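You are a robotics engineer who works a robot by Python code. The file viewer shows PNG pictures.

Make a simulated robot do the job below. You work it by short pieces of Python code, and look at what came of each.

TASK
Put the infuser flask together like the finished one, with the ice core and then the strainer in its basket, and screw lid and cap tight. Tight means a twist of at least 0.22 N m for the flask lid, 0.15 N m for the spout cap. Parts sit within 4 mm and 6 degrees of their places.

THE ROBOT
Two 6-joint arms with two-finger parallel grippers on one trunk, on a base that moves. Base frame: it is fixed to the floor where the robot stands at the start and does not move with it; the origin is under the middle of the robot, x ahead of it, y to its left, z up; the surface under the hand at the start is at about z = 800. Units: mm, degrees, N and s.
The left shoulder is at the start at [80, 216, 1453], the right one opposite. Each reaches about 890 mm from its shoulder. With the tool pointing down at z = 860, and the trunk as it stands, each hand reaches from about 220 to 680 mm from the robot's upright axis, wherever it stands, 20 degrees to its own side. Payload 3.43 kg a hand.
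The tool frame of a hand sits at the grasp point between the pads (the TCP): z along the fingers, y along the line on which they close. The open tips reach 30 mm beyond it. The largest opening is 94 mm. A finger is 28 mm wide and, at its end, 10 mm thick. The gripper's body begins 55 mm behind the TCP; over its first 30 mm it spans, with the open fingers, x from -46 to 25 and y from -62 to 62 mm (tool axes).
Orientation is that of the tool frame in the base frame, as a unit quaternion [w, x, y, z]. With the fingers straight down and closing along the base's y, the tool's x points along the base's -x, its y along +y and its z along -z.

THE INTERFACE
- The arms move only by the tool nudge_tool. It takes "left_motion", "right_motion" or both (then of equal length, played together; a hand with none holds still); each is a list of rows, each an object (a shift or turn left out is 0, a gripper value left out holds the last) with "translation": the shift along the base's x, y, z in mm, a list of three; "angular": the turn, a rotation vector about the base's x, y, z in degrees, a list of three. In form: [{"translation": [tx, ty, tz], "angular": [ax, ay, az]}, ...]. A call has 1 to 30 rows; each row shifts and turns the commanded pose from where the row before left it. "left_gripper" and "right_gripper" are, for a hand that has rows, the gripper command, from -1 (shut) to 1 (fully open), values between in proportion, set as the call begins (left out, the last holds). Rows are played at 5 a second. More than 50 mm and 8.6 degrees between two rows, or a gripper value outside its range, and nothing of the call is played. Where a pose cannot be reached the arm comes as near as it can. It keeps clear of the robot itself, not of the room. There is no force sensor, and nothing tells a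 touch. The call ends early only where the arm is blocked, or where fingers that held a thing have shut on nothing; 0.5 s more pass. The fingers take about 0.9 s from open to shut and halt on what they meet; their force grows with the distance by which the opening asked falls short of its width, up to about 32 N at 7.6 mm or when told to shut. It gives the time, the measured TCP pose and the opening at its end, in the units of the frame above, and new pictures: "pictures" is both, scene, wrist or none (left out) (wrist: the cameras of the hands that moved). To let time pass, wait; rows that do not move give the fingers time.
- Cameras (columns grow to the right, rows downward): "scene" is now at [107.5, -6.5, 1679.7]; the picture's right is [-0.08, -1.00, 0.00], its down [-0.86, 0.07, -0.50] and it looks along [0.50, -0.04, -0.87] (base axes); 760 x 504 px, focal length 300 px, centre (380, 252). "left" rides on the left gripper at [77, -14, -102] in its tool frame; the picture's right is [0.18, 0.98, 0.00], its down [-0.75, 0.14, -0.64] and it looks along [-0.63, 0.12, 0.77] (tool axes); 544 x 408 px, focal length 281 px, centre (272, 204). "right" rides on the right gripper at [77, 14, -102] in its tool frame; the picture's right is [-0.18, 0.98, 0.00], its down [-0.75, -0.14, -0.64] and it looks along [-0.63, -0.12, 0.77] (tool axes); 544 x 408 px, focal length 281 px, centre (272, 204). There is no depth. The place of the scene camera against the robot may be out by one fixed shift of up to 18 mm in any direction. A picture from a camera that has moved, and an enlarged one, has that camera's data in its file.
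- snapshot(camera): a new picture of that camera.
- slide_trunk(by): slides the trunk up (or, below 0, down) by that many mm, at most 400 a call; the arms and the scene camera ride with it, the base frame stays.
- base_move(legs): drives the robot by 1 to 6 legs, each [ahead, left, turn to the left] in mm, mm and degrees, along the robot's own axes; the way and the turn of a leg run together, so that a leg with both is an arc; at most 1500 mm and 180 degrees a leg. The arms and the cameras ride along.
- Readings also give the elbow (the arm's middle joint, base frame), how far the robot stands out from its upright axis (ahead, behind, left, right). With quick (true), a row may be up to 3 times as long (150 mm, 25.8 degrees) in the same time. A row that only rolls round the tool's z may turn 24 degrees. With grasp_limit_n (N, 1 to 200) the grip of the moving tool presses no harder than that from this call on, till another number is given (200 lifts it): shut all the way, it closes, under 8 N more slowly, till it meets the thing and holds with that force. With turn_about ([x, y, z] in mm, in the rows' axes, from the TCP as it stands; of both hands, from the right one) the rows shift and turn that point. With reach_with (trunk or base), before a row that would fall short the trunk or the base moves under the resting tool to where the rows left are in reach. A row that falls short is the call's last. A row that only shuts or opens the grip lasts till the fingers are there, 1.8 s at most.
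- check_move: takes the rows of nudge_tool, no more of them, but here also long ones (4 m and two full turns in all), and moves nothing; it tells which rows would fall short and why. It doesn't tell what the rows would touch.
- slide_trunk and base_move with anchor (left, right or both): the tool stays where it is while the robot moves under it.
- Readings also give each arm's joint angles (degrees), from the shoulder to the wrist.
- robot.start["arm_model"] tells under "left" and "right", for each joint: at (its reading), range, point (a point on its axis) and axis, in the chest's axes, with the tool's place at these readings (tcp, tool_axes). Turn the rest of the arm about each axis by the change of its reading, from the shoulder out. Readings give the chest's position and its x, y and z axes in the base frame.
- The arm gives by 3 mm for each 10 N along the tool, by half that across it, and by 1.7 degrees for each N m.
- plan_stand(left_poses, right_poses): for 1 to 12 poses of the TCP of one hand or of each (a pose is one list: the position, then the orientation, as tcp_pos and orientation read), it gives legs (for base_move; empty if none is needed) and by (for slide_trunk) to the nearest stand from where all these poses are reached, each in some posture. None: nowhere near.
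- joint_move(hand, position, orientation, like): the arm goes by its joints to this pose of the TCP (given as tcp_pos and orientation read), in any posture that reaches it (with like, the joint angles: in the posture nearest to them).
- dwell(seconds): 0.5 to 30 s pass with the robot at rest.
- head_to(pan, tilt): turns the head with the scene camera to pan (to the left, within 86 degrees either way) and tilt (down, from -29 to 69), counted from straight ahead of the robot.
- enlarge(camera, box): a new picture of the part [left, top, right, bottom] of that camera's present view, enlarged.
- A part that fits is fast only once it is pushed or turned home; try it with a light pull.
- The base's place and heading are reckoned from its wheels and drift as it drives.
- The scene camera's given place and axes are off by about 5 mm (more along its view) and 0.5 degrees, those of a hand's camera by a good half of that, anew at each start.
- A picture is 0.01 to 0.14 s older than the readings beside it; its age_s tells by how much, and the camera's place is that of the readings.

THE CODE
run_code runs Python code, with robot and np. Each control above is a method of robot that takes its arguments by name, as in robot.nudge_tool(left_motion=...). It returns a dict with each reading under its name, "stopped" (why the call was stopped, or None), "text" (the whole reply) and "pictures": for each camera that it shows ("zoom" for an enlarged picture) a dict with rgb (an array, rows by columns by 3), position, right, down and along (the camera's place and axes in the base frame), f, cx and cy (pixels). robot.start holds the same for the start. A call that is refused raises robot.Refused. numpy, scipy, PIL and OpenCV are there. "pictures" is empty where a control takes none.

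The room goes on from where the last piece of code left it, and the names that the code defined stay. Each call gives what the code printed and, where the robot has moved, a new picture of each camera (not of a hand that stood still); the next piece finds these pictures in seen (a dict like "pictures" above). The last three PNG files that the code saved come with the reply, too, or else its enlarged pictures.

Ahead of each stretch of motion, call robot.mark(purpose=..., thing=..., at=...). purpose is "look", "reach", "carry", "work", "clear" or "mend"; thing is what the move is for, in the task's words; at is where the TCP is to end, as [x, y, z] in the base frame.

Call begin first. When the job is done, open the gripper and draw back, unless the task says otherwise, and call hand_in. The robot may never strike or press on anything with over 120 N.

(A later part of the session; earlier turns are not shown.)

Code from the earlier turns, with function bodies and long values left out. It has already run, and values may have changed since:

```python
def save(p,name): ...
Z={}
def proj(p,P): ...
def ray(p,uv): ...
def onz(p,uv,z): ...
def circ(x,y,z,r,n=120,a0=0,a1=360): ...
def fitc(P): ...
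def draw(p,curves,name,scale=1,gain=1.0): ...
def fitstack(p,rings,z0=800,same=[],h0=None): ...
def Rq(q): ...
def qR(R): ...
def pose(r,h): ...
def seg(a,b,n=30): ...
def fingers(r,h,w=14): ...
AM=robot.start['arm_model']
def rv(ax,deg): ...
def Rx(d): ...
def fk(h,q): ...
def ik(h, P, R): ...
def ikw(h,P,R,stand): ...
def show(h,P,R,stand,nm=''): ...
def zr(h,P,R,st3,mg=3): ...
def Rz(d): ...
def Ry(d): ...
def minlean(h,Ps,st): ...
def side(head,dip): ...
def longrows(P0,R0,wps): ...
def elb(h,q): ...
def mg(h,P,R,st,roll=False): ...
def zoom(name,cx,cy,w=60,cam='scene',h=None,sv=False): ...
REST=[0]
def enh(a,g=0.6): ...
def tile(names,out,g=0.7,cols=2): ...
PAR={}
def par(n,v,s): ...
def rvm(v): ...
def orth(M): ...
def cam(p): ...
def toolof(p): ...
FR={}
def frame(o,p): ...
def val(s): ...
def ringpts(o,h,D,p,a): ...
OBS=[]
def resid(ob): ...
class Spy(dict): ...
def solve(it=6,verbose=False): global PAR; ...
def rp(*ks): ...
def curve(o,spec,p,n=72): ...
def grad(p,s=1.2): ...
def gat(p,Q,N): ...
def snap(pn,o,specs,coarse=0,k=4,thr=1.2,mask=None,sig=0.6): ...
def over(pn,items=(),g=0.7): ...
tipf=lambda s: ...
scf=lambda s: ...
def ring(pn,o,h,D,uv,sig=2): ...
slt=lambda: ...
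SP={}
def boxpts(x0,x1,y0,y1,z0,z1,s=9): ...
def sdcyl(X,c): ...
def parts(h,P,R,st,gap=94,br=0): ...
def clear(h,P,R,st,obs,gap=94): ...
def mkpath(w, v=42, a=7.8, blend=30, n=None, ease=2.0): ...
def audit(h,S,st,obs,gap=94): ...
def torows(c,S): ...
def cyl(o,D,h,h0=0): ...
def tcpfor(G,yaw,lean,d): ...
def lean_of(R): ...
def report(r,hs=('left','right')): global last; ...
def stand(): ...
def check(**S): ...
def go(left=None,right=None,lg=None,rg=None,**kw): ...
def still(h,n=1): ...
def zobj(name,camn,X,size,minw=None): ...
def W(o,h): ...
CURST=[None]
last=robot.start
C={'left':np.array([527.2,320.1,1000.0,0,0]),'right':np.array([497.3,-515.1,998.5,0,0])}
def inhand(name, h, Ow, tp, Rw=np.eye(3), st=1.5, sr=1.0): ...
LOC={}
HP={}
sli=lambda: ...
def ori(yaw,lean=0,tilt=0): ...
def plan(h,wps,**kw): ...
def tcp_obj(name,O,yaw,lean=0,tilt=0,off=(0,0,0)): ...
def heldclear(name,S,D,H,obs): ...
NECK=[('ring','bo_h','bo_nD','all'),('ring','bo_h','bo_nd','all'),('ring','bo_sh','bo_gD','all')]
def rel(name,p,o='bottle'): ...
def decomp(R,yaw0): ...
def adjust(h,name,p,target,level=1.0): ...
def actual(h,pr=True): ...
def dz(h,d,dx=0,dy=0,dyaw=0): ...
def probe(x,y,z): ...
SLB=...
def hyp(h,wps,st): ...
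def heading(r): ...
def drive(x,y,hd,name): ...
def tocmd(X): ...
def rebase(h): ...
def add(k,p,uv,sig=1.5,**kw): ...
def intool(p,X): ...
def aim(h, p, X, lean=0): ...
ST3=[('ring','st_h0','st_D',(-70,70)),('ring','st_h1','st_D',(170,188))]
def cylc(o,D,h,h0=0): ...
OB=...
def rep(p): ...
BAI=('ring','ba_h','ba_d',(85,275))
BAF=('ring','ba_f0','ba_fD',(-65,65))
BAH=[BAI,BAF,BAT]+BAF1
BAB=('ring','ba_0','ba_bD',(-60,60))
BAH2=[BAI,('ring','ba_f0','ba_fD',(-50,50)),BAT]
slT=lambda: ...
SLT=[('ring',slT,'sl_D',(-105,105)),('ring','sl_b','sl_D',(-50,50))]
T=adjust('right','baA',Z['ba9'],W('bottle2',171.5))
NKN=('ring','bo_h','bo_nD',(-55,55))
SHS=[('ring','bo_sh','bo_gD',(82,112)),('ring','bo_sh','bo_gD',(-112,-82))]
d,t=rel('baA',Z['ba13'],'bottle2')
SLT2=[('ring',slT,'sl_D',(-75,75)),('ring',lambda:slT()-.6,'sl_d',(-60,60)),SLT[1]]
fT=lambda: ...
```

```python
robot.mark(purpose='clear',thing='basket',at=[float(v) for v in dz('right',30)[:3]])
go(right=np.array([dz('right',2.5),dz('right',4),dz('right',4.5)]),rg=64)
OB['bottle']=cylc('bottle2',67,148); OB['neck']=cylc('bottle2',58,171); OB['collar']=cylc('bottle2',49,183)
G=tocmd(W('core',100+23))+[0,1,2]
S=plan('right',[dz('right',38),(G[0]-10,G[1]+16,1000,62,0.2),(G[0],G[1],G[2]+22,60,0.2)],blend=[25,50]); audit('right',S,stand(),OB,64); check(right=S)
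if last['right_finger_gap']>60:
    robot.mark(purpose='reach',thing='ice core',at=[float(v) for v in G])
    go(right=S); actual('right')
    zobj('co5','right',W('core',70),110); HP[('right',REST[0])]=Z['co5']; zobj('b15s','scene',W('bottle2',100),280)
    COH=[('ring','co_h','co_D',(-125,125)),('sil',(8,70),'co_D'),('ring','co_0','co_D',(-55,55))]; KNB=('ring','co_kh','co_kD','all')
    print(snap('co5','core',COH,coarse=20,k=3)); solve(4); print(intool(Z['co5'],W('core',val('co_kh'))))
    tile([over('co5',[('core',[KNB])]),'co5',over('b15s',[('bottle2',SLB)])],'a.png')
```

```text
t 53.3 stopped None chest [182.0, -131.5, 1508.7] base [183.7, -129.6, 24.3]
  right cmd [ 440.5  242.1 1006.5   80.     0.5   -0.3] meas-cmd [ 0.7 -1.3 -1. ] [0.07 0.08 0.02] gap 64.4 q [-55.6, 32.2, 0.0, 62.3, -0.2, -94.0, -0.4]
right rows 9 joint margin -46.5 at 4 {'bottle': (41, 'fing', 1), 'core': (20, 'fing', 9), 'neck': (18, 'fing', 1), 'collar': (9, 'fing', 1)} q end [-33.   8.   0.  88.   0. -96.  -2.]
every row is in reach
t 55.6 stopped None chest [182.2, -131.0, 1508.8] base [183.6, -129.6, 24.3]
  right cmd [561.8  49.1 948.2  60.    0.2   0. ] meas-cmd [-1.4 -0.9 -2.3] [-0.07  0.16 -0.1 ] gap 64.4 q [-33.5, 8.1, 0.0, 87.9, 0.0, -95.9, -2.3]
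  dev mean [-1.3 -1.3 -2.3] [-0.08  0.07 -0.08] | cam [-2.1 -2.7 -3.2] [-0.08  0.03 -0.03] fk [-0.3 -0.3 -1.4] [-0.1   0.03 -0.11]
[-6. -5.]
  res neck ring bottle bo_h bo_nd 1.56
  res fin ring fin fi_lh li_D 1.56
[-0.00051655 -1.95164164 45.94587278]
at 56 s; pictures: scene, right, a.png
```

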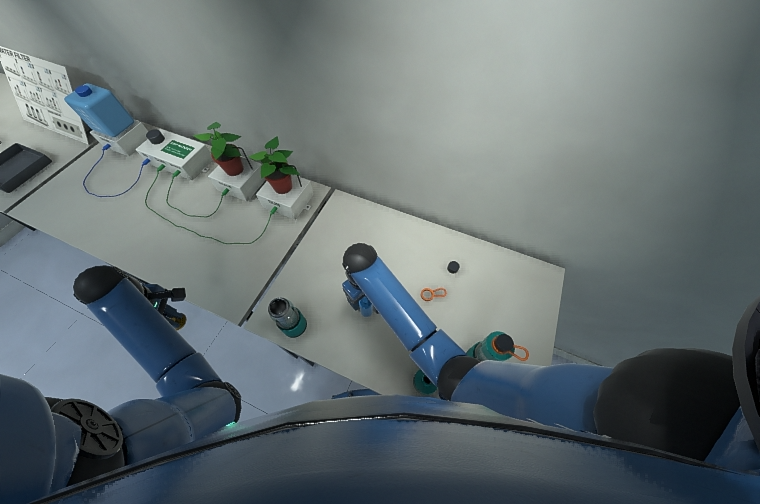

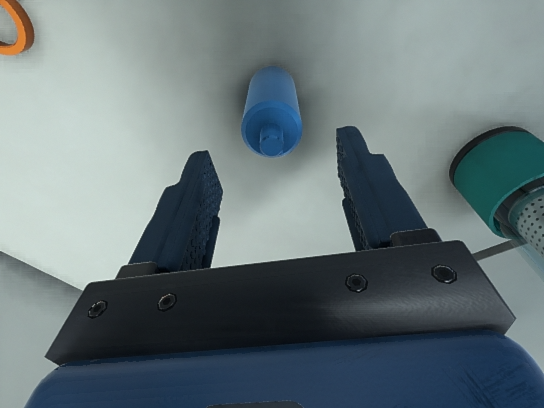

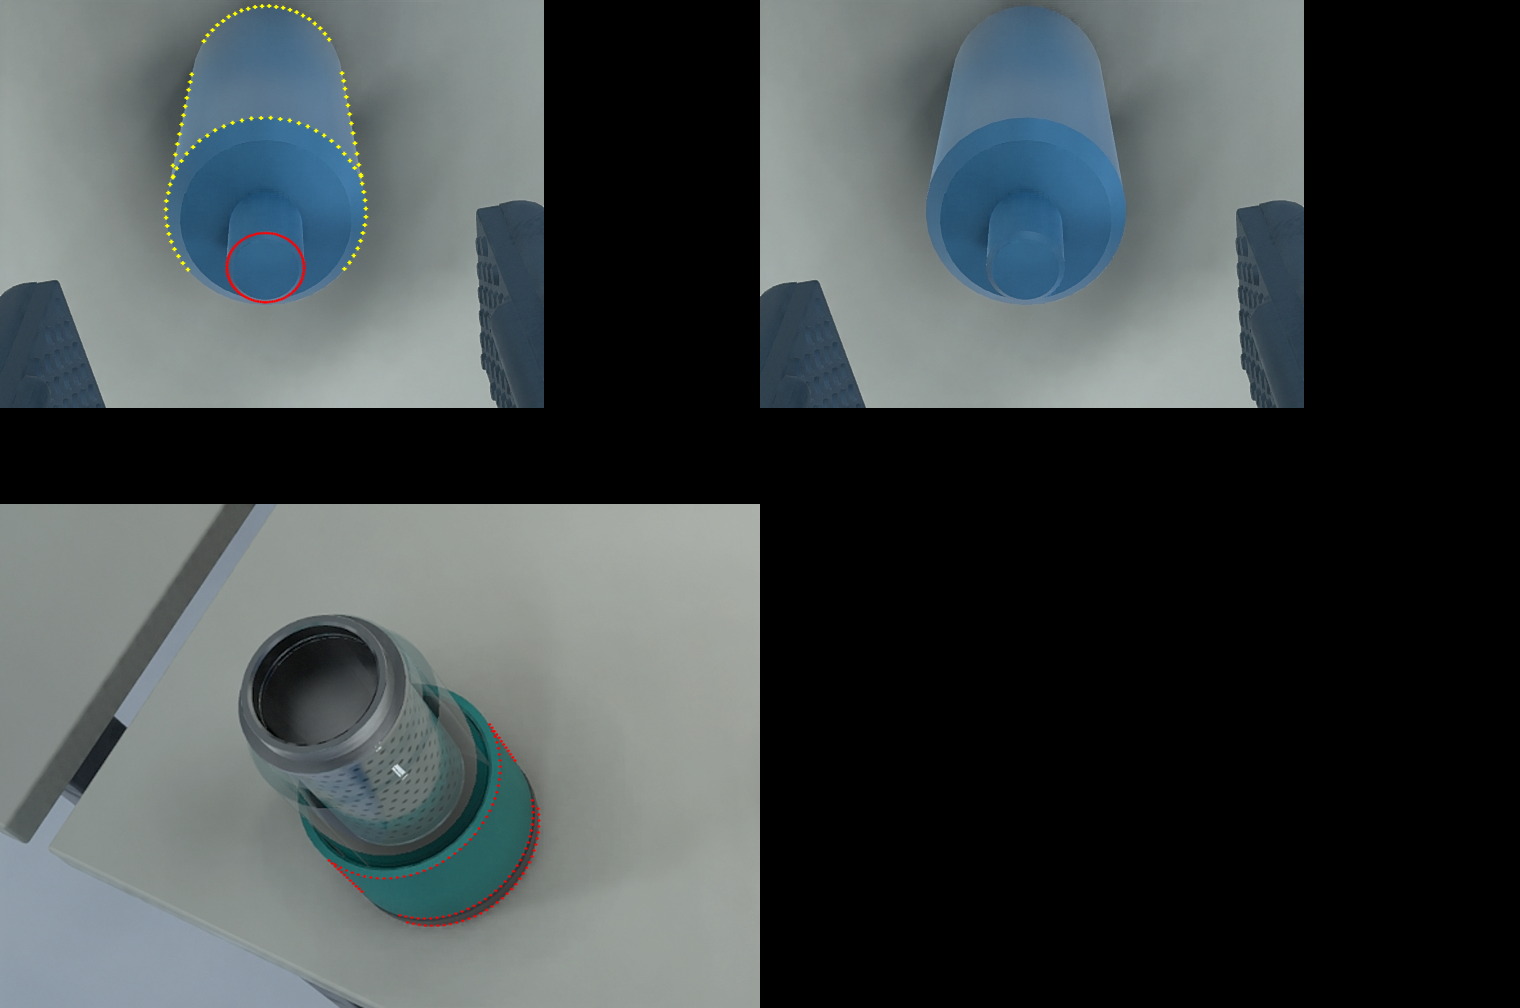

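```python
T=aim('right',Z['co5'],W('core',val('co_kh')+1+22.8)); T[3:]=C['right'][3:]; print(T-C['right'])
go(right=plan('right',[T+[0,0,10,0,0,0],T],v=9,ease=1,blend=6),rg=27); actual('right')
zobj('co6','right',W('core',65),110)
COH2=[('ring','co_h','co_D',(-60,60)),('sil',(8,45),'co_D'),('ring','co_0','co_D',(-60,60))]
print(snap('co6','core',COH2,coarse=10,k=3)); solve(4); x=intool(Z['co6'],W('core',val('co_kh')+1)); print(x)
if abs(x[0])<1.6 and abs(x[1])<1.3 and 21.5<x[2]<24:
    go(right=still('right'),rg=0); actual('right')
zobj('co7','right',W('core',65),110); HP[('right',REST[0])]=Z['co7']
tile([over('co6'),over('co7',[('core',COH2)])],'a.png')
```

```text
[  1.70899803  -0.89706369 -22.14678153   0.           0.           0.        ]
t 56.6 stopped None chest [182.2, -131.3, 1508.8] base [183.6, -129.7, 24.3]
  right cmd [563.5  48.2 926.1  60.    0.2   0. ] meas-cmd [ 1.6 -0.5 -1.6] [-0.07  0.16 -0.1 ] gap 27.0 q [-33.0, 8.5, 0.0, 83.5, 0.0, -92.0, -2.8]
  dev mean [ 0.8 -1.2 -1.9] [-0.15  0.12 -0.13] | cam [-0.9 -2.6 -3.2] [-0.2   0.12 -0.2 ] fk [ 1.6 -0.6 -0.9] [-0.17  0.08 -0.1 ]
[-3. -8.]
  res neck ring bottle bo_h bo_nd 1.54
  res fin ring fin fi_lh li_D 1.56
[ 1.32020653  1.49984185 22.81082169]
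at 57 s; pictures: scene, right, a.png
```

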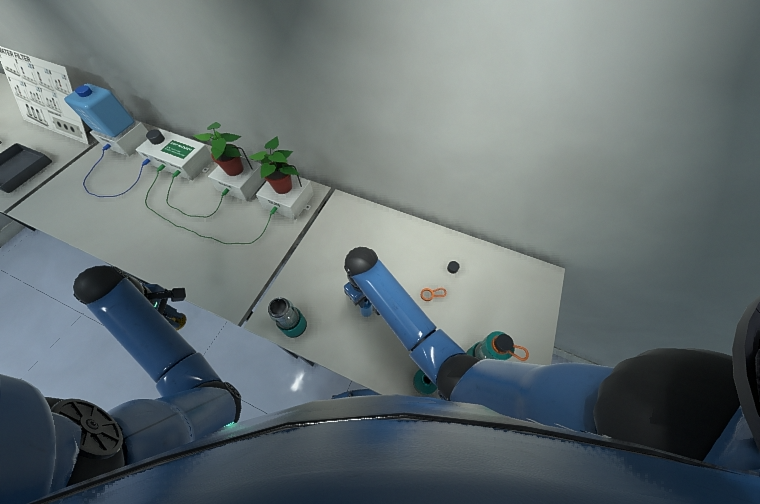

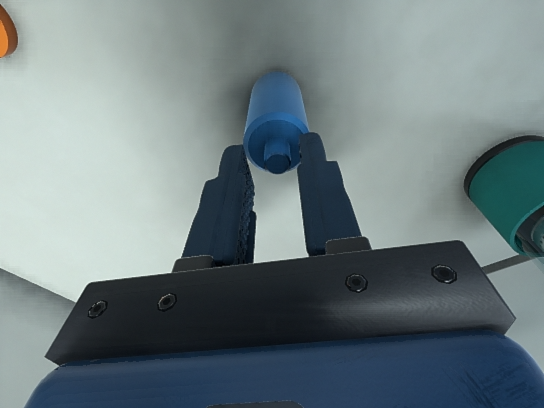

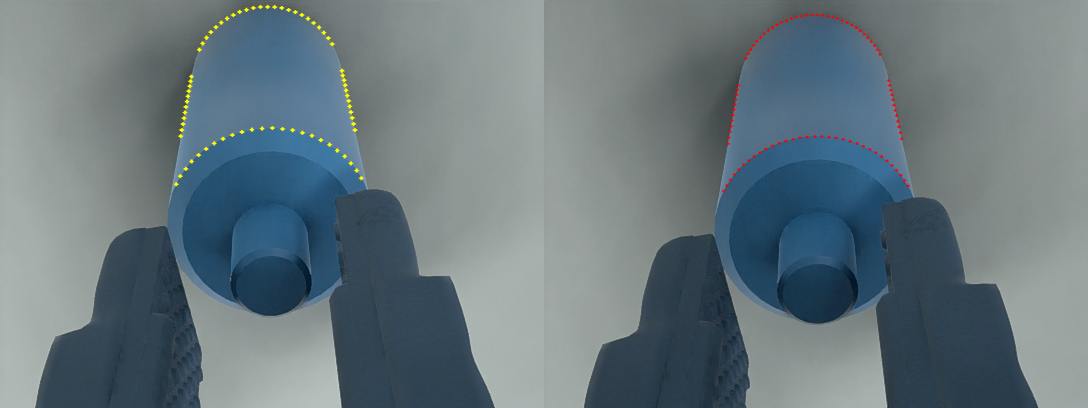

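```python
d=ori(*C['right'][3:])@np.array([.7,.9,0])
go(right=np.array([dz('right',0,d[0],d[1])]*4),rg=0); actual('right')
zobj('co7','right',W('core',60),115); HP[('right',REST[0])]=Z['co7']
inhand('coA','right',W('core',0),Z['co7'],Rz(60),st=2,sr=.8)
COH3=COH2+[('ring','co_kh','co_kD',(150,210))]
print(snap('co7','coA',COH3,coarse=8,k=3)); solve(4); print(LOC['coA']())
tile([over('co7'),'co7'],'a.png')
```

```text
t 57.5 stopped None chest [182.2, -131.3, 1508.8] base [183.6, -129.6, 24.3]
  right cmd [562.4  48.1 926.1  60.    0.2   0. ] meas-cmd [-0.3 -1.2 -0.2] [-0.07  0.16 -0.1 ] gap 12.9 q [-33.2, 8.2, 0.0, 84.0, 0.0, -92.2, -2.6]
  dev mean [-0.1 -1.5 -0.5] [-0.16  0.1  -0.11] | cam [-0.7 -2.2 -1.1] [-0.24  0.06 -0.14] fk [ 0.6 -1.2 -0.3] [-0.17  0.08 -0.11]
[-3.  3.]
  res neck ring bottle bo_h bo_nd 1.55
  res fin ring fin fi_lh li_D 1.56
(array([ -0.74854635,   0.27671999, 124.96512224]), array([[-0.9999629 ,  0.00838467, -0.00197408],
       [ 0.00839295,  0.99995586, -0.00422268],
       [ 0.00193859, -0.0042391 , -0.99998914]]))
at 58 s; pictures: scene, right, a.png
```

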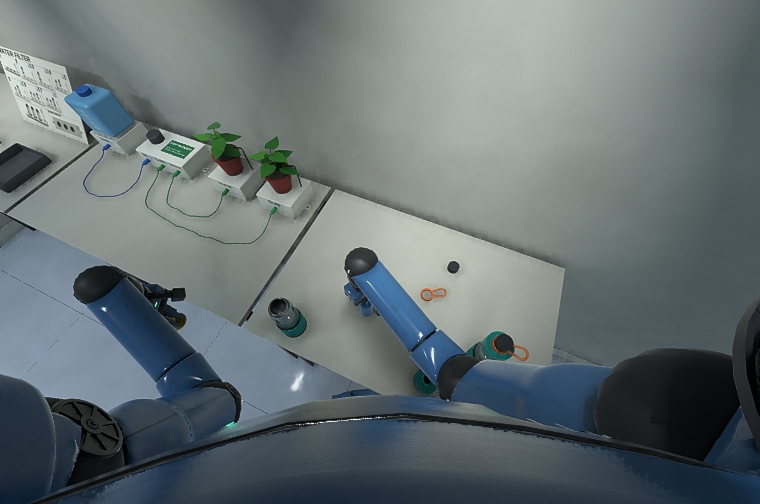

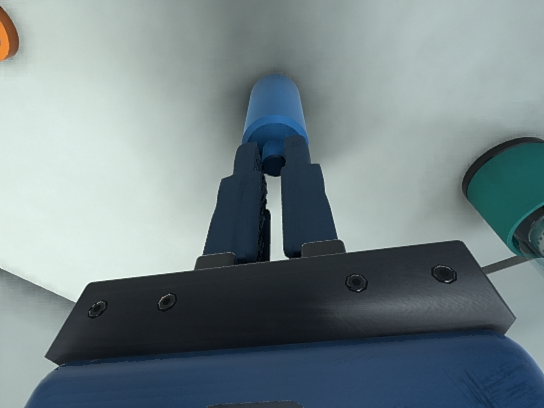

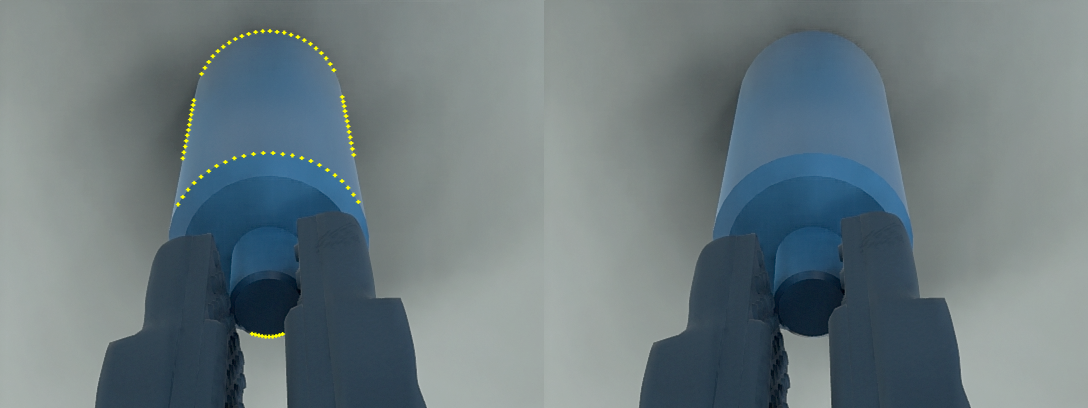

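```python
def mg(h,P,R,st,roll=False):
    m,q=ikw(h,P,R,st)[0]
    if q is None: return m
    rg=np.array(AM[h]['range']); k=np.minimum(q-rg[:,0],rg[:,1]-q); k[2]=99; k[3]=min(q[3]-22,147-q[3])
    if not roll: k[6]=99
    return k.min()
def samebox(name,ref):
    p=Z[ref]; F=300.5 if p['cam']=='scene' else 281.4; H,Wd=p['rgb'].shape[:2]; s=p['f']/F
    q=zoom(name,Wd/2+(Wd/2-p['cx'])/s,H/2+(H/2-p['cy'])/s,Wd/s,p['cam']); q['stand']=CURST[0]; HP[(p['cam'],REST[0])]=q; return q
def slip(name,o,specs):
    n=len(OBS); sh=snap(name,o,specs,coarse=8,k=3); r=[np.median(abs(resid(ob))) for ob in OBS if ob.get('pn')==name and ob.get('o')==o]; print('  slip px',sh,np.round(r,2)); return max(r)
T=tcp_obj('coA',tocmd(W('bottle2',191)),80,0.2,0,off=np.array([0.3,-1.2,-2.]))
robot.mark(purpose='carry',thing='ice core',at=[float(v) for v in tocmd(W('bottle2',213))])
go(right=np.array([dz('right',3),dz('right',9)]))
samebox('co8','co7'); s=slip('co8','coA',COH3)
OB.pop('core')
S=plan('right',[dz('right',85,0,25),(552,212,1119,72,.2),T+[0,0,3,0,0,0],T],blend=[60,45,3],v=34); audit('right',S,stand(),OB,13); heldclear('coA',S,39,80,OB); t=robot.check_move(right_motion=torows(C['right'],S))['text']; print(t)
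if s<1.5 and t.startswith('every'):
    go(right=S); actual('right')
    samebox('co9','co7'); slip('co9','coA',COH3); zobj('co9b','right',W('bottle2',150),110); zobj('co9s','scene',W('bottle2',140),280)
    par('bk',list(PAR['bottle2'])+[70],[1.2,1.2,.7]); FR['bk']=lambda p:(np.array([PAR['bk'][0],PAR['bk'][1],PAR['zt'][0]+PAR['bk'][2]]),np.eye(3))
    BKN=[('ring','ba_f0','ba_fD',(-70,70)),('ring','ba_t','ba_D',(-90,90)),('ring','ba_h','ba_d',(-90,90))]
    tile([over('co9'),over('co9b',[('bk',BKN),('bottle2',SLT)]),over('co9s',[('bk',BKN),('coA',COH2)]),'co9b'],'a.png')
```

```text
t 58.4 stopped None chest [182.2, -131.3, 1508.8] base [183.6, -129.6, 24.3]
  right cmd [562.4  48.1 935.1  60.    0.2   0. ] meas-cmd [ 1.1 -0.8 -1.6] [-0.07  0.16 -0.1 ] gap 12.9 q [-33.2, 8.2, 0.0, 85.4, 0.0, -93.6, -2.6]
  slip px [0. 0.] [0.25 0.46 0.   0.25]
right rows 13 joint margin 1.6 at 11 {} q end [ -55.   35.    0.   78.    0. -113.   -0.]
  held clear {'bottle': 45, 'bbase': 118, 'lid': 219, 'spout': 239, 'fin': 312, 'finloop': 393, 'cap': 294, 'neck': 22, 'collar': 10}
every row is in reach
t 61.4 stopped None chest [182.3, -131.2, 1508.8] base [183.6, -129.6, 24.3]
  right cmd [ 440.9  242.3 1119.2   80.     0.2    0. ] meas-cmd [ 1.5 -0.1 -1.5] [ 0.21  0.08 -0.07] gap 12.9 q [-55.4, 34.9, 0.0, 78.0, 0.1, -112.5, -0.5]
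  dev mean [ 1.  -0.7 -1.8] [ 0.27  0.07 -0.02] | cam [ 0.1 -1.1 -2.2] [ 0.37  0.08 -0.03] fk [ 1.3 -0.9 -1.7] [0.22 0.05 0.03]
  slip px [0. 0.] [0.25 0.46 0.25 0.25]
at 61 s; pictures: scene, right, a.png
```

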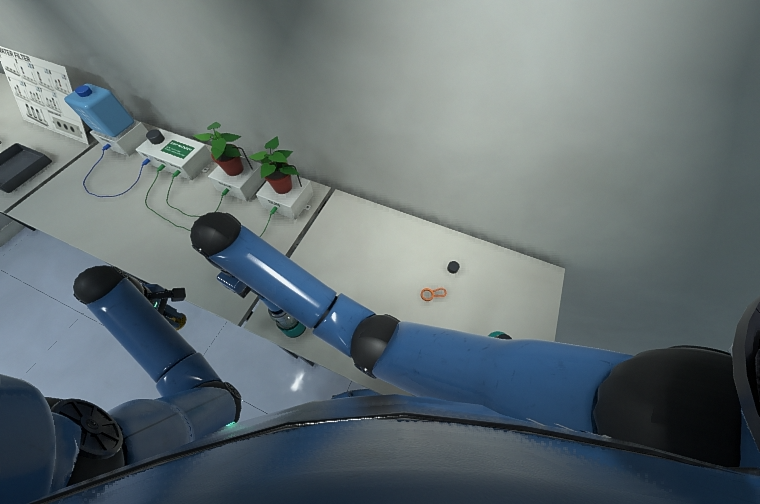

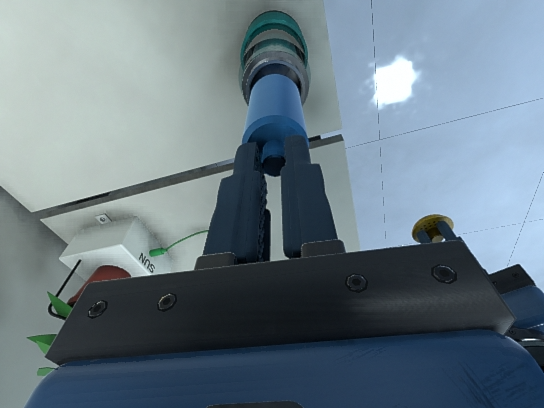

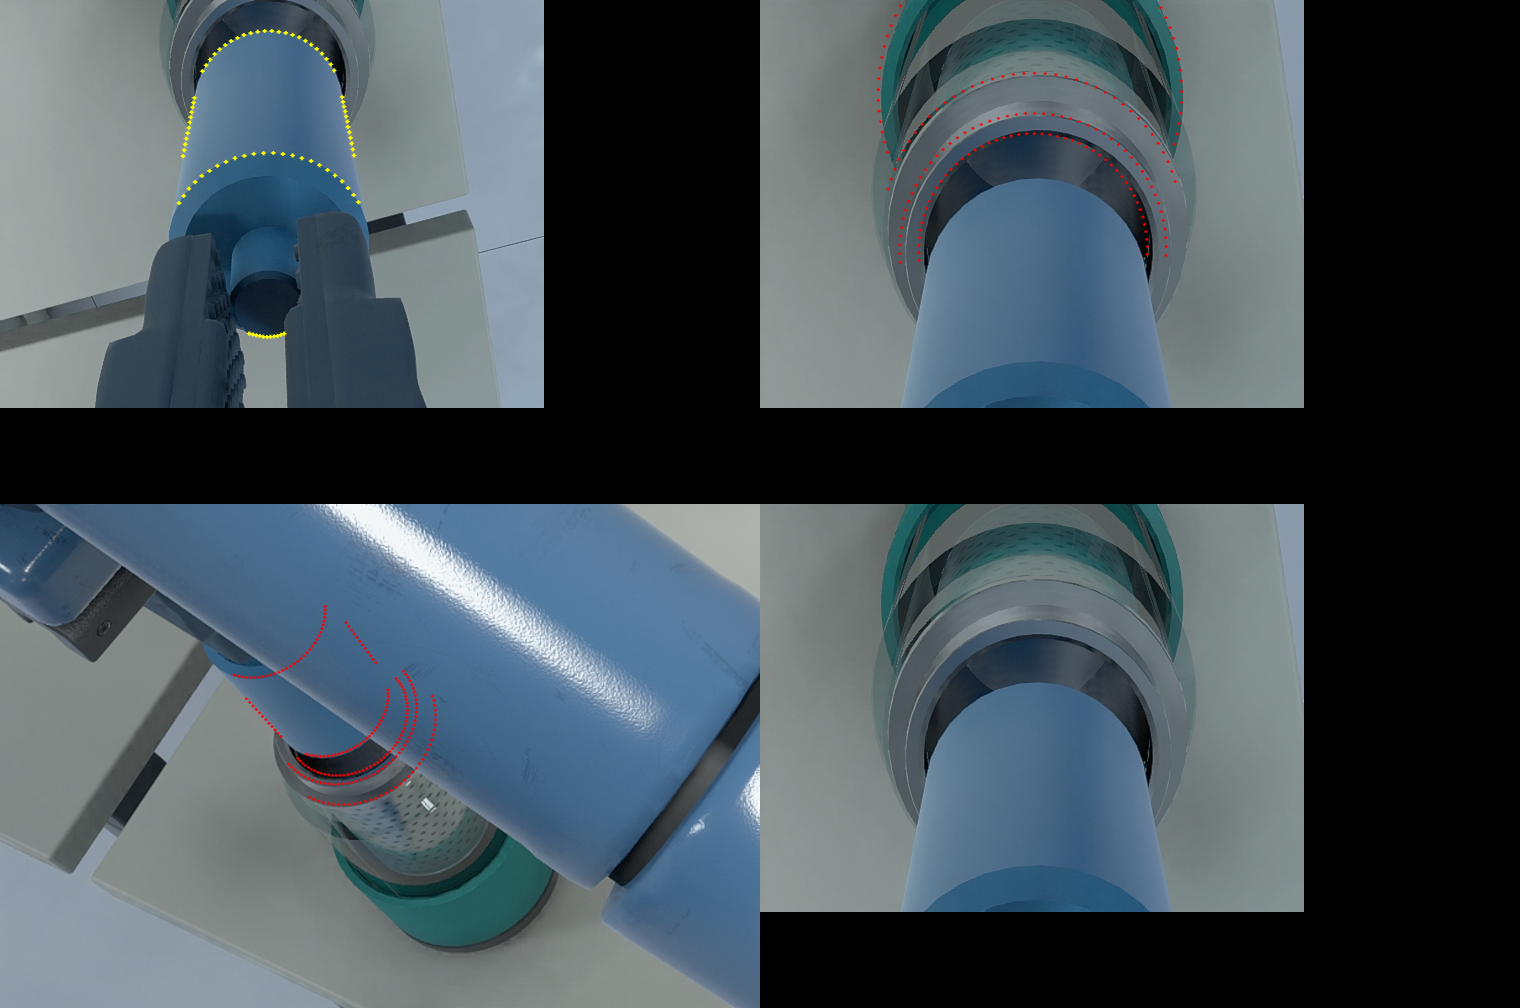

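```python
BKN=[('ring','ba_f0','ba_fD',(-60,60)),('ring','ba_t','ba_D',(-100,100)),('ring','ba_t','ba_d2',(-35,35)),('ring','ba_h','ba_d',(70,100)),('ring','ba_h','ba_d',(-100,-70))]
snap('ba5z','basket',BAH+[('ring','ba_t','ba_D',(-50,50)),BKN[2]],k=4,thr=.8)
print(snap('b15s','bk',[BAI,BAF,('ring','ba_f1','ba_fD',(85,125)),('ring','ba_f1','ba_fD',(-125,-85))],coarse=5,k=2.5),snap('b15s','bottle2',SLB[1:3],coarse=3,k=3)); solve(4)
print(snap('co9b','bk',BKN,coarse=8,k=3,thr=.8),snap('co9b','coA',COH2[1:],k=3),snap('co9b','bottle2',SHS+[('ring',slT,'sl_D',(55,105)),('ring',slT,'sl_D',(-105,-55))],k=5))
solve(); rp('bk','bottle2','ba_d2'); rel('coA',Z['co9b'],'bk')
zobj('co9v','scene',W('bottle2',185),130)
tile([over('co9b',[('bk',BKN)]),over('b15s'),over('co9v',[('bk',BKN),('coA',COH2)])],'a.png')
```

```text
[-1.  2.] [0. 0.]
  res neck ring bottle bo_h bo_nd 1.54
  res fin ring fin fi_lh li_D 1.56
[0. 5.] [0. 0.] [0. 0.]
  res fin ring fin fi_lh li_D 1.53
bk [444.31 239.37  70.11] +- [0.66 0.66 0.53]
bottle2 [445.01 239.91] +- [0.66 0.65]
ba_d2 [43.72] +- [0.15]
coA origin - axis [  1.11   1.68 192.  ] tilt xy deg [ 0.32 -0.43]
at 61 s; pictures: a.png
```

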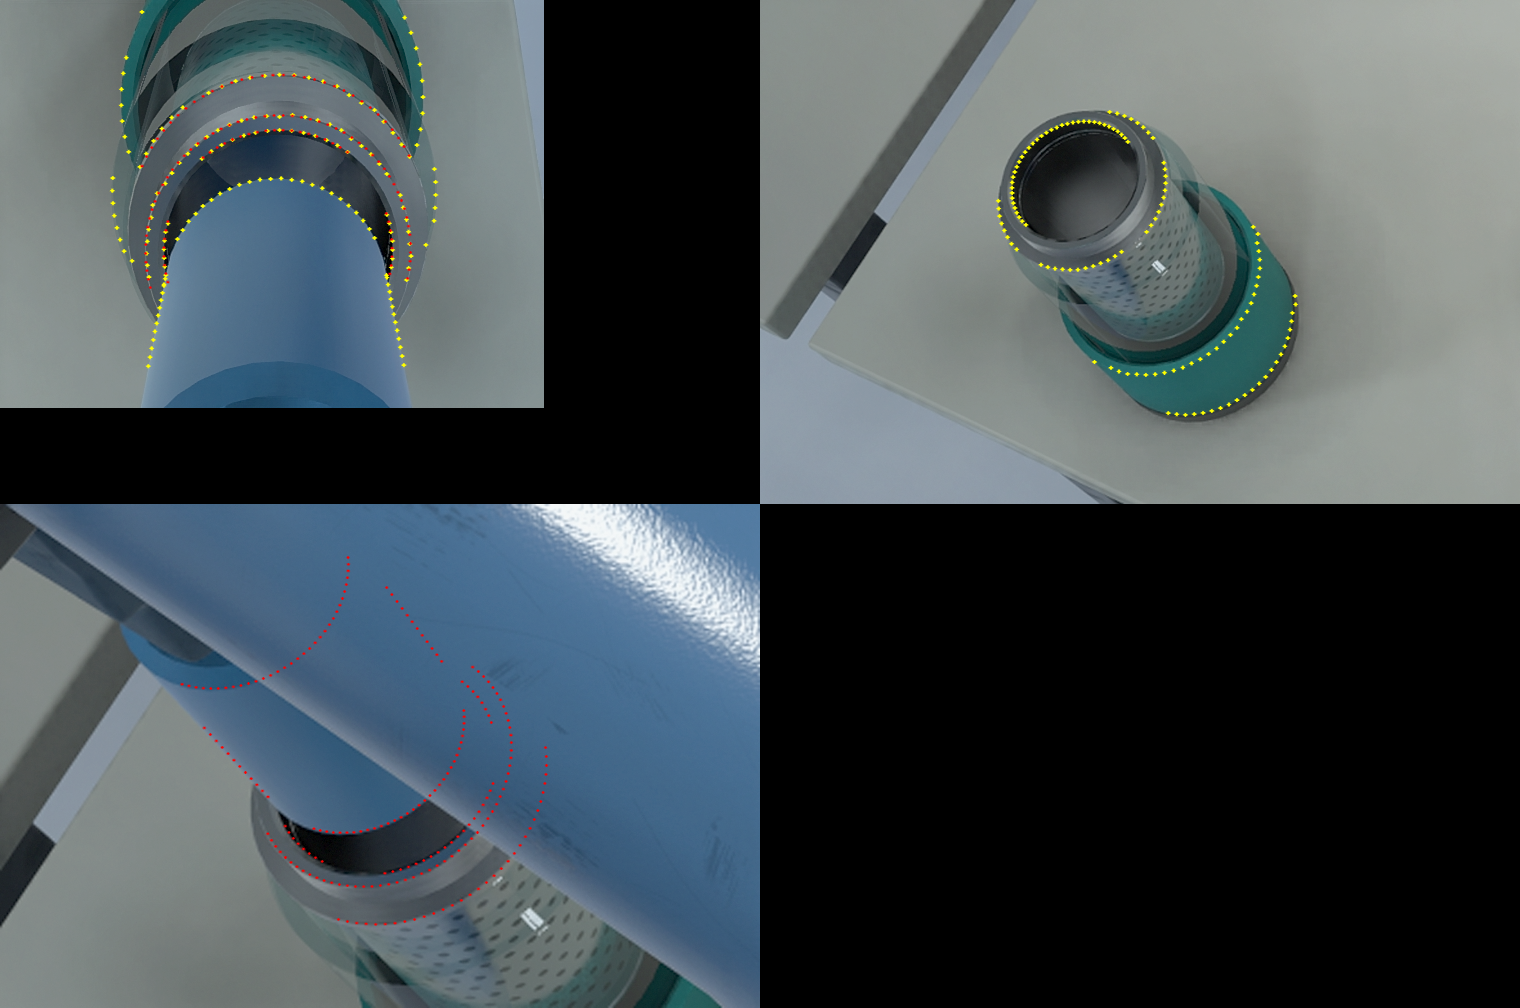

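```python
go(right=np.array([dz('right',-3,-.7,-1.2),dz('right',-7,-.8,-1.4),dz('right',-12,-.8,-1.4),dz('right',-17,-.8,-1.4)])); actual('right')
samebox('co10','co9b'); print(snap('co10','bk',BKN[:3],coarse=8,k=3,thr=.8)); s=slip('co10','coA',COH2[1:2]); solve(4); d,t=rel('coA',Z['co10'],'bk')
if d[2]<177 and np.hypot(*d[:2])<1.6 and s<1.5:
    go(right=plan('right',[dz('right',-(175-88.7),-.3-d[0]*.5,.4-d[1]*.5)],v=16,ease=2)); actual('right')
    zobj('co11','right',W('bottle2',165),120); HP[('right',REST[0])]=Z['co11']; print(snap('co11','bk',[BKN[0],('ring','ba_t','ba_D',(-80,80))],coarse=12,k=3,thr=.8)); solve(4); d,t=rel('coA',Z['co11'],'bk'); print(intool(Z['co11'],W('bk',PAR['bk'][2]+val('ba_t'))))
    tile([over('co10'),over('co11')],'a.png')
else: tile([over('co10')],'a.png')
```

```text
t 62.5 stopped None chest [182.3, -131.0, 1508.8] base [183.6, -129.6, 24.3]
  right cmd [ 440.1  240.9 1102.2   80.     0.2    0. ] meas-cmd [ 2.4 -0.1 -1.5] [ 0.21  0.08 -0.07] gap 12.9 q [-55.4, 34.0, 0.0, 76.5, 0.1, -110.1, -0.4]
  dev mean [ 1.9 -0.8 -1.6] [ 0.26  0.06 -0.08] | cam [ 1.4 -2.1 -2. ] [ 0.35  0.05 -0.09] fk [ 1.9 -0.2 -1.4] [ 0.21  0.05 -0.07]
[-7. -1.]
  slip px [ 0. -7.] [0.52]
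  res fin ring fin fi_lh li_D 1.53
coA origin - axis [  0.23   0.46 175.12] tilt xy deg [ 0.3 -0.5]
t 64.6 stopped None chest [182.3, -131.0, 1508.8] base [183.6, -129.6, 24.3]
  right cmd [ 439.7  241.1 1015.9   80.     0.2    0. ] meas-cmd [ 1.   0.3 -0.3] [ 0.21  0.08 -0.07] gap 12.9 q [-55.6, 32.0, 0.0, 64.4, 0.1, -95.9, -0.3]
  dev mean [ 0.5 -0.5 -1.2] [ 0.27  0.05 -0.04] | cam [-0.1 -1.7 -2.5] [ 0.3   0.02 -0.06] fk [ 0.4 -0.3 -1. ] [0.31 0.04 0.01]
[-2.  1.]
  res fin ring fin fi_lh li_D 1.53
coA origin - axis [-1.08  0.35 88.86] tilt xy deg [ 0.26 -0.43]
[-1.34653571 -0.69813462 31.26691974]
at 65 s; pictures: scene, right, a.png
```

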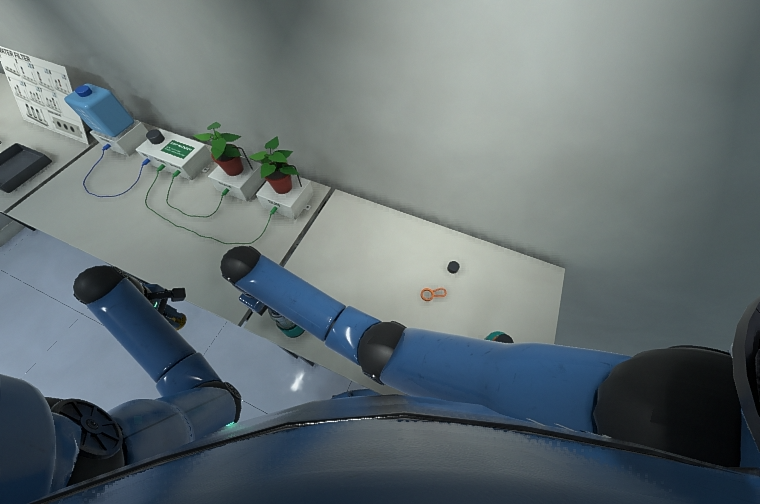

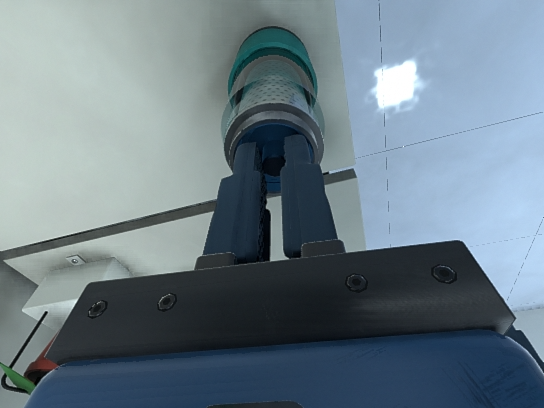

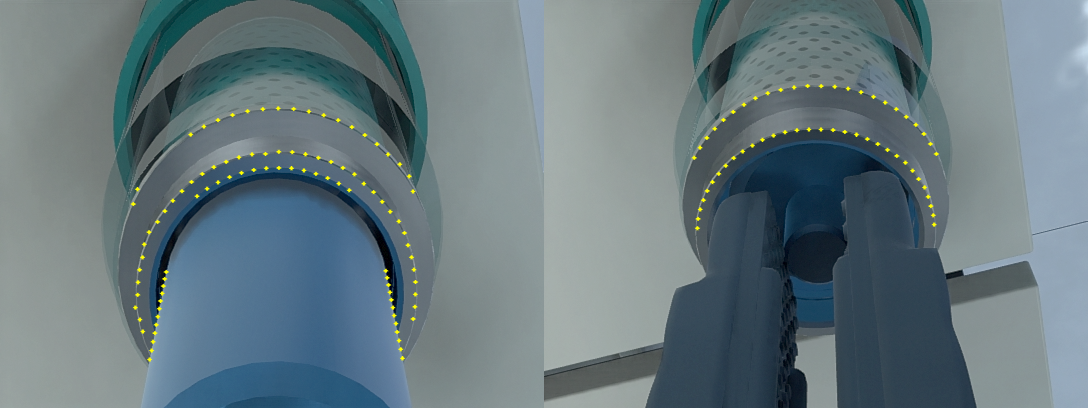

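```python
robot.mark(purpose='clear',thing='ice core',at=[float(v) for v in dz('right',30)[:3]])
go(right=still('right'),rg=26); actual('right')
samebox('co12','co11'); print(snap('co12','bk',[BKN[0],('ring','ba_t','ba_D',(-60,60))],coarse=8,k=3,thr=.8))
par('ck',list(PAR['bk'][:2])+[73],[.8,.8,4]); FR['ck']=lambda p:(np.array([PAR['ck'][0],PAR['ck'][1],PAR['zt'][0]+PAR['ck'][2]]),np.eye(3))
zobj('co12z','right',W('bk',178),60)
tile([over('co12'),over('co12z',[('ck',[KNB])],g=.5)],'a.png')
```

```text
t 65.3 stopped None chest [182.2, -131.3, 1508.8] base [183.6, -129.6, 24.3]
  right cmd [ 439.7  241.1 1015.9   80.     0.2    0. ] meas-cmd [1.2 0.6 0.1] [-0.05 -0.14  0.02] gap 26.0 q [-55.6, 32.3, 0.0, 63.9, -0.1, -96.0, -0.3]
  dev mean [ 0.9 -0.8 -1. ] [-0.03 -0.09 -0.05] | cam [ 0.2 -2.8 -2.4] [-0.03 -0.02 -0.16] fk [ 1.2 -0.2 -0.8] [-0.01 -0.11 -0.02]
[-4. -8.]
at 65 s; pictures: scene, right, a.png
```

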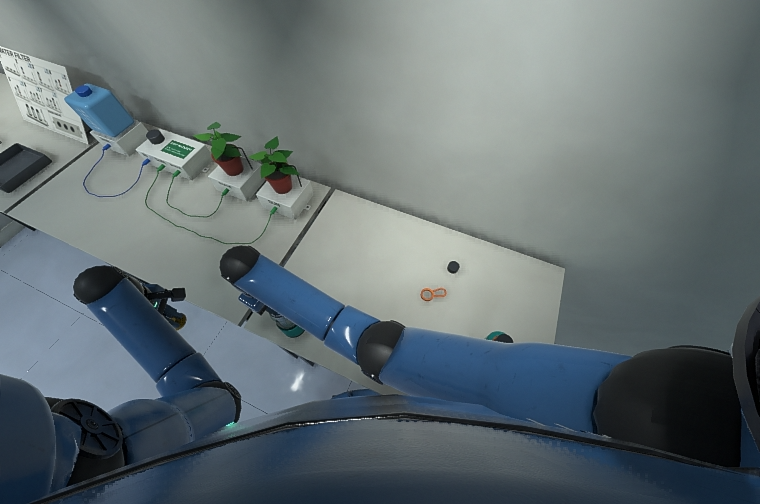

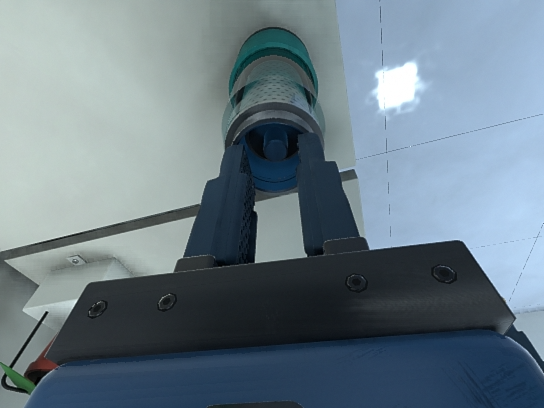

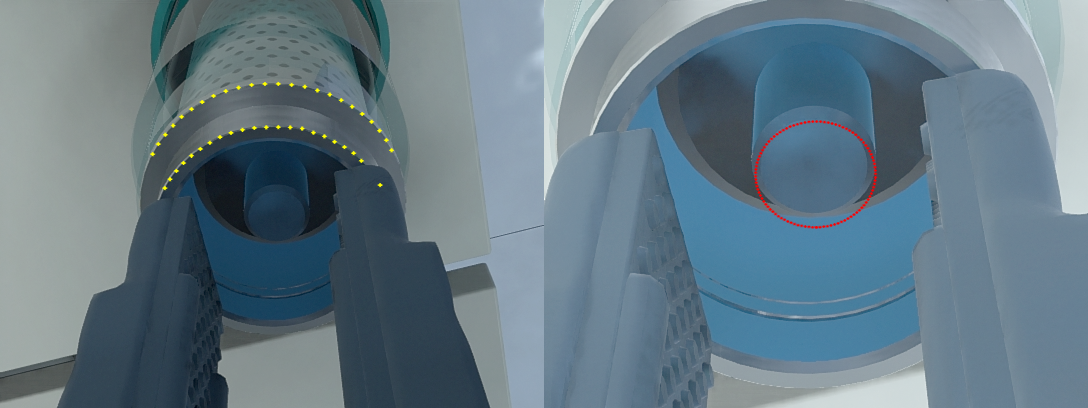

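```python
OBS[:]=[ob for ob in OBS if not(ob.get('pn')=='co12' and ob.get('h')=='ba_t')]
def armgap(SL,SR,st,gl=94,gr=94):
    best=(1e9,)
    for i,(a,b) in enumerate(zip(SL,SR)):
        A=parts('left',a[:3],ori(*a[3:]),st,gl); Bp=parts('right',b[:3],ori(*b[3:]),st,gr)
        for k1,(X,r1) in A.items():
            tr=cKDTree(X)
            for k2,(Y,r2) in Bp.items():
                d=tr.query(Y)[0].min()-r1-r2
                if d<best[0]: best=(round(d),k1,k2,i+1)
    print('  arm gap',best); return best[0]
from scipy.spatial import cKDTree
GL=tocmd(W('lid',40))+[0,1,2]
SR=plan('right',[dz('right',28,0,-4),(440,20,1000,150,.2),(GL[0],GL[1],955,212,.2),(GL[0],GL[1],GL[2]+42,218,.2)],blend=[20,80,45],a=8.3)
TL=tcp_obj('stA',tocmd(W('bk',192)),140,0,0,off=np.array([1.5,0,-1.]))
SL=plan('left',[(TL[0]-35,TL[1]+65,TL[2]+2,134,0),TL],blend=30,v=30)
SL=np.vstack([still('left',len(SR)-len(SL)),SL]); audit('right',SR,stand(),OB,90); audit('left',SL,stand(),OB,14); heldclear('stA',SL,48,10,OB); g=armgap(SL,SR,stand(),14,90)
t=robot.check_move(left_motion=torows(C['left'],SL),right_motion=torows(C['right'],SR))['text']; print(t)
```

```text
right rows 20 joint margin 6.8 at 8 {'bottle': (51, 'fing', 1), 'lid': (19, 'fing', 20), 'spout': (29, 'fing', 19), 'neck': (31, 'fing', 1), 'collar': (25, 'fing', 1), 'table': (54, 'fing', 20)} q end [ -30.  -33.    0.  113.    0.  -79. -164.]
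left rows 20 joint margin 0.8 at 17 {'bottle': (56, 'fing', 20), 'neck': (33, 'fing', 20), 'collar': (21, 'fing', 20)} q end [   3.   -5.    0.  119.    0. -114.  112.]
  held clear {'bottle': 44, 'bbase': 119, 'lid': 398, 'spout': 406, 'fin': 505, 'finloop': 576, 'cap': 540, 'neck': 21, 'collar': 9}
  arm gap (86, 'cam', 'body', 1)
every row is in reach
at 65 s; pictures: scene
```

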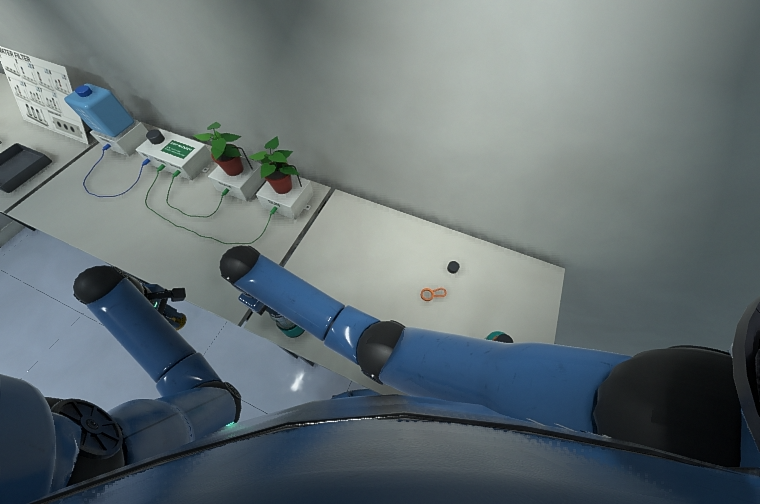

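```python
robot.mark(purpose='carry',thing='strainer',at=[float(v) for v in TL[:3]-[0,0,17]])
go(left=SL,right=SR,rg=90); actual('left'); actual('right')
zobj('st8','left',W('bk',182),105); HP[('left',REST[0])]=Z['st8']; zobj('st8s','scene',W('bk',150),230); zobj('li5','right',W('lid',30),130); HP[('right',REST[0])]=Z['li5']
tile([over('st8',[('stA',ST3),('bk',BKN[:3])]),'st8',over('st8s',[('stA',ST3),('bk',BKN[:3]),('bottle2',SLB)]),over('li5',[('lid',SP['lid'])])],'a.png')
```

```text
t 69.8 stopped None chest [182.2, -131.4, 1508.8] base [183.7, -129.6, 24.3]
  left cmd [ 439.7  241.9 1035.2  140.     0.     0. ] meas-cmd [ 1.7 -1.  -1.6] [-0.04 -0.11 -0.24] gap 13.5 q [3.4, -5.1, 0.0, 119.0, 0.1, -113.7, 112.3]
  right cmd [ 422.5 -184.4  885.1  218.     0.2    0. ] meas-cmd [-0.8 -0.6 -1.6] [-0.06  0.02 -0.19] gap 89.6 q [-29.9, -33.2, 0.0, 112.1, 0.1, -79.2, -163.9]
  dev mean [ 2.3 -0.7 -0.8] [-0.02 -0.17 -0.23] | cam [ 2.5 -0.3 -0.1] [-0.04 -0.19 -0.22] fk [ 2.9 -0.8 -0.7] [ 0.01 -0.22 -0.23]
  dev mean [-0.3 -1.7 -2.3] [-0.07  0.08 -0.15] | cam [-0.3 -3.4 -3.2] [-0.1   0.13 -0.13] fk [ 0.2 -1.1 -2. ] [-0.05  0.08 -0.12]
at 70 s; pictures: scene, right, left, a.png
```

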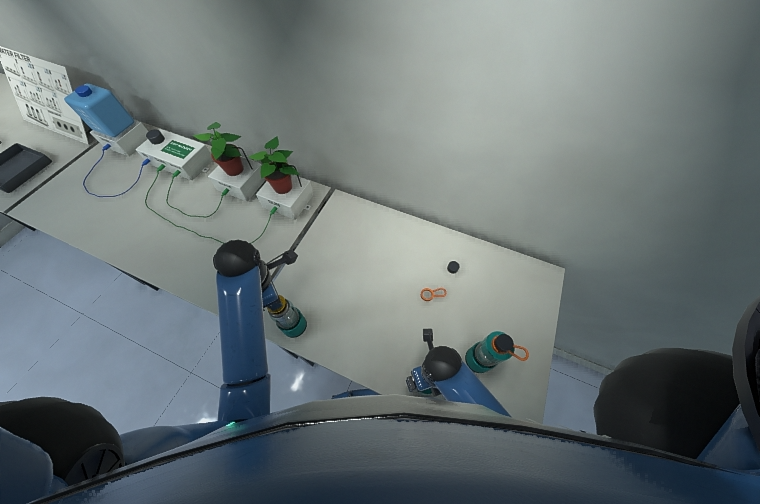

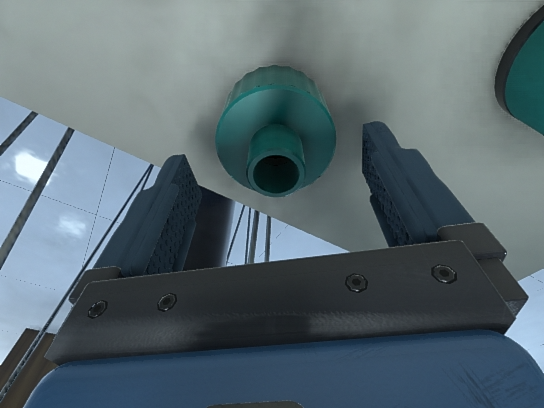

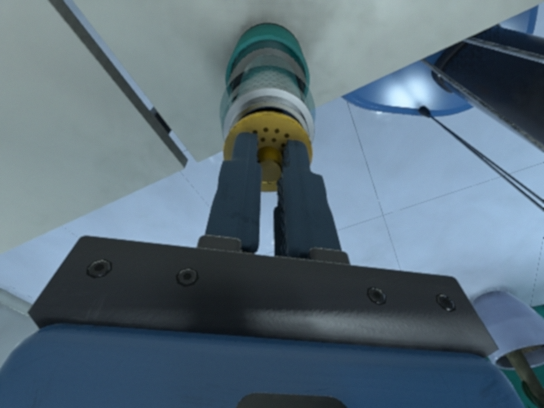

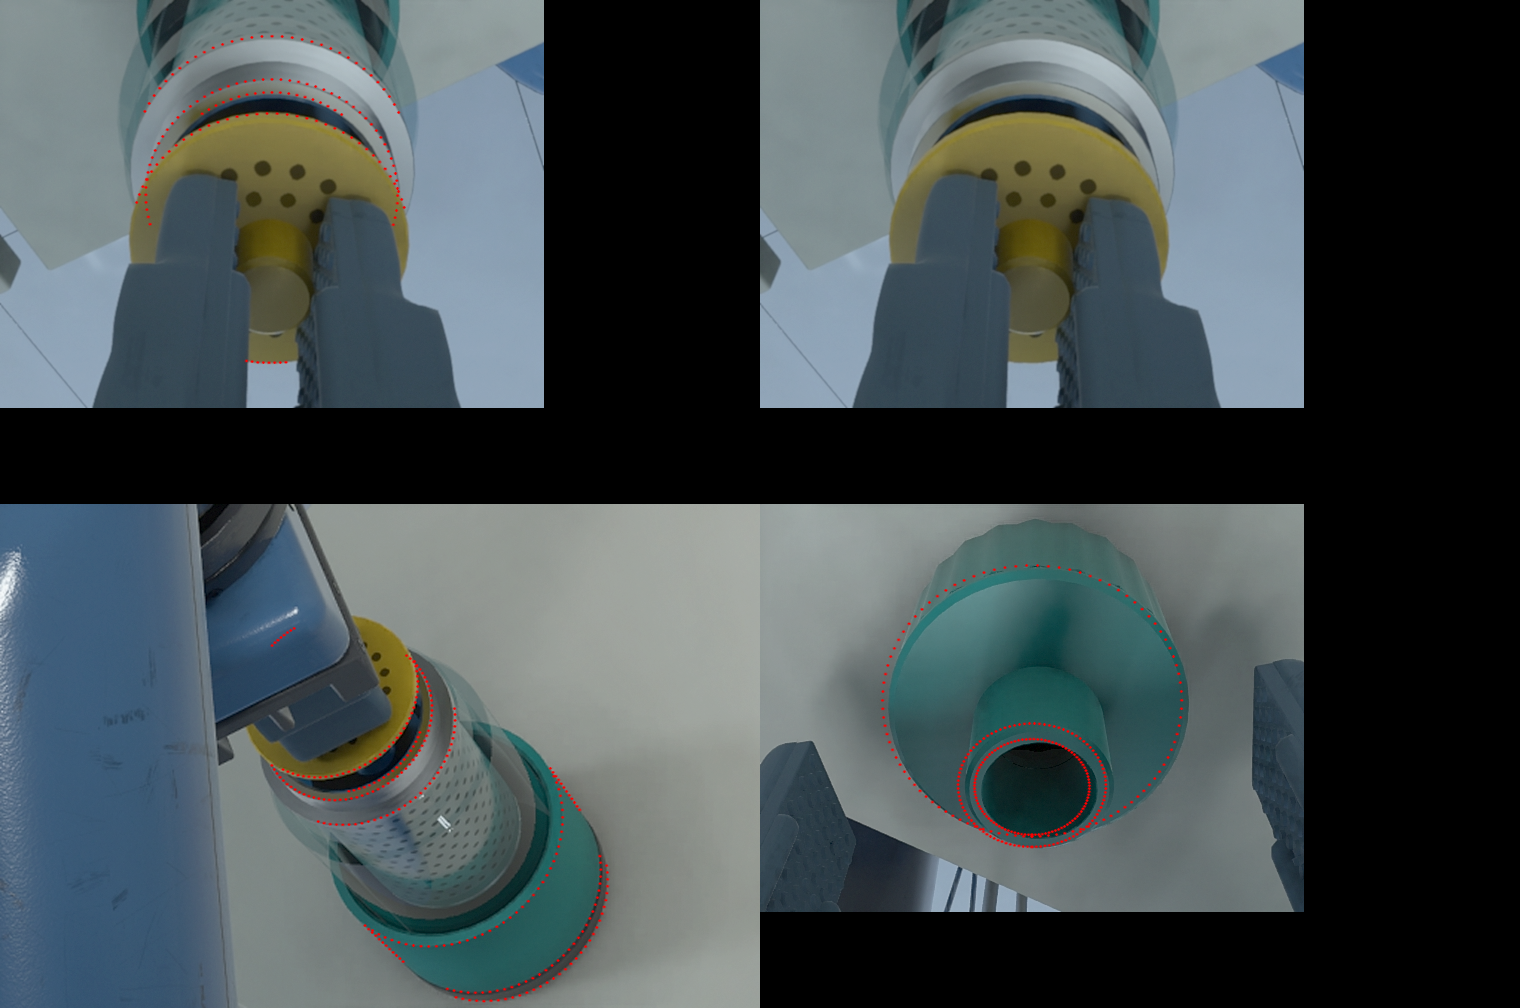

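```python
def newobj(n,xyz,s):
    par(n,xyz,s); FR[n]=lambda p,n=n:(np.array([PAR[n][0],PAR[n][1],PAR['zt'][0]+PAR[n][2]]),np.eye(3))
newobj('bk2',PAR['bk'],[1,1,.3])
BK2=[('ring','ba_f0','ba_fD',(-65,65)),('ring','ba_t','ba_D',(-60,60)),('ring','ba_t','ba_d2',(-35,35))]
print(snap('st8','bk2',BK2+[('ring','ba_f1','ba_fD',(72,95)),('ring','ba_f1','ba_fD',(-95,-72))],coarse=6,k=3,thr=.8),snap('st8','stA',ST3,k=3))
zobj('st8v','scene',W('bk',188),110)
print(snap('st8v','bk2',BK2,coarse=4,k=3,thr=.8),snap('st8v','stA',[('ring','st_h0','st_D',(-70,70)),('ring','st_h1','st_D',(85,125))],coarse=6,k=3))
solve(); rp('bk2','stA'); rel('stA',Z['st8'],'bk2')
tile([over('st8'),over('st8v')],'a.png')
```

```text
[0. 3.] [0. 0.]
[-2.  2.] [-1.  2.]
  res fin ring fin fi_lh li_D 1.54
bk2 [444.05 239.59  70.04] +- [0.62 0.62 0.29]
stA [ 1.25 -0.81  0.16 -0.1  -0.16] +- [0.38 0.11 0.69 0.27 0.24]
stA origin - axis [  1.08  -0.2  192.  ] tilt xy deg [-0.14  0.23]
at 70 s; pictures: a.png
```

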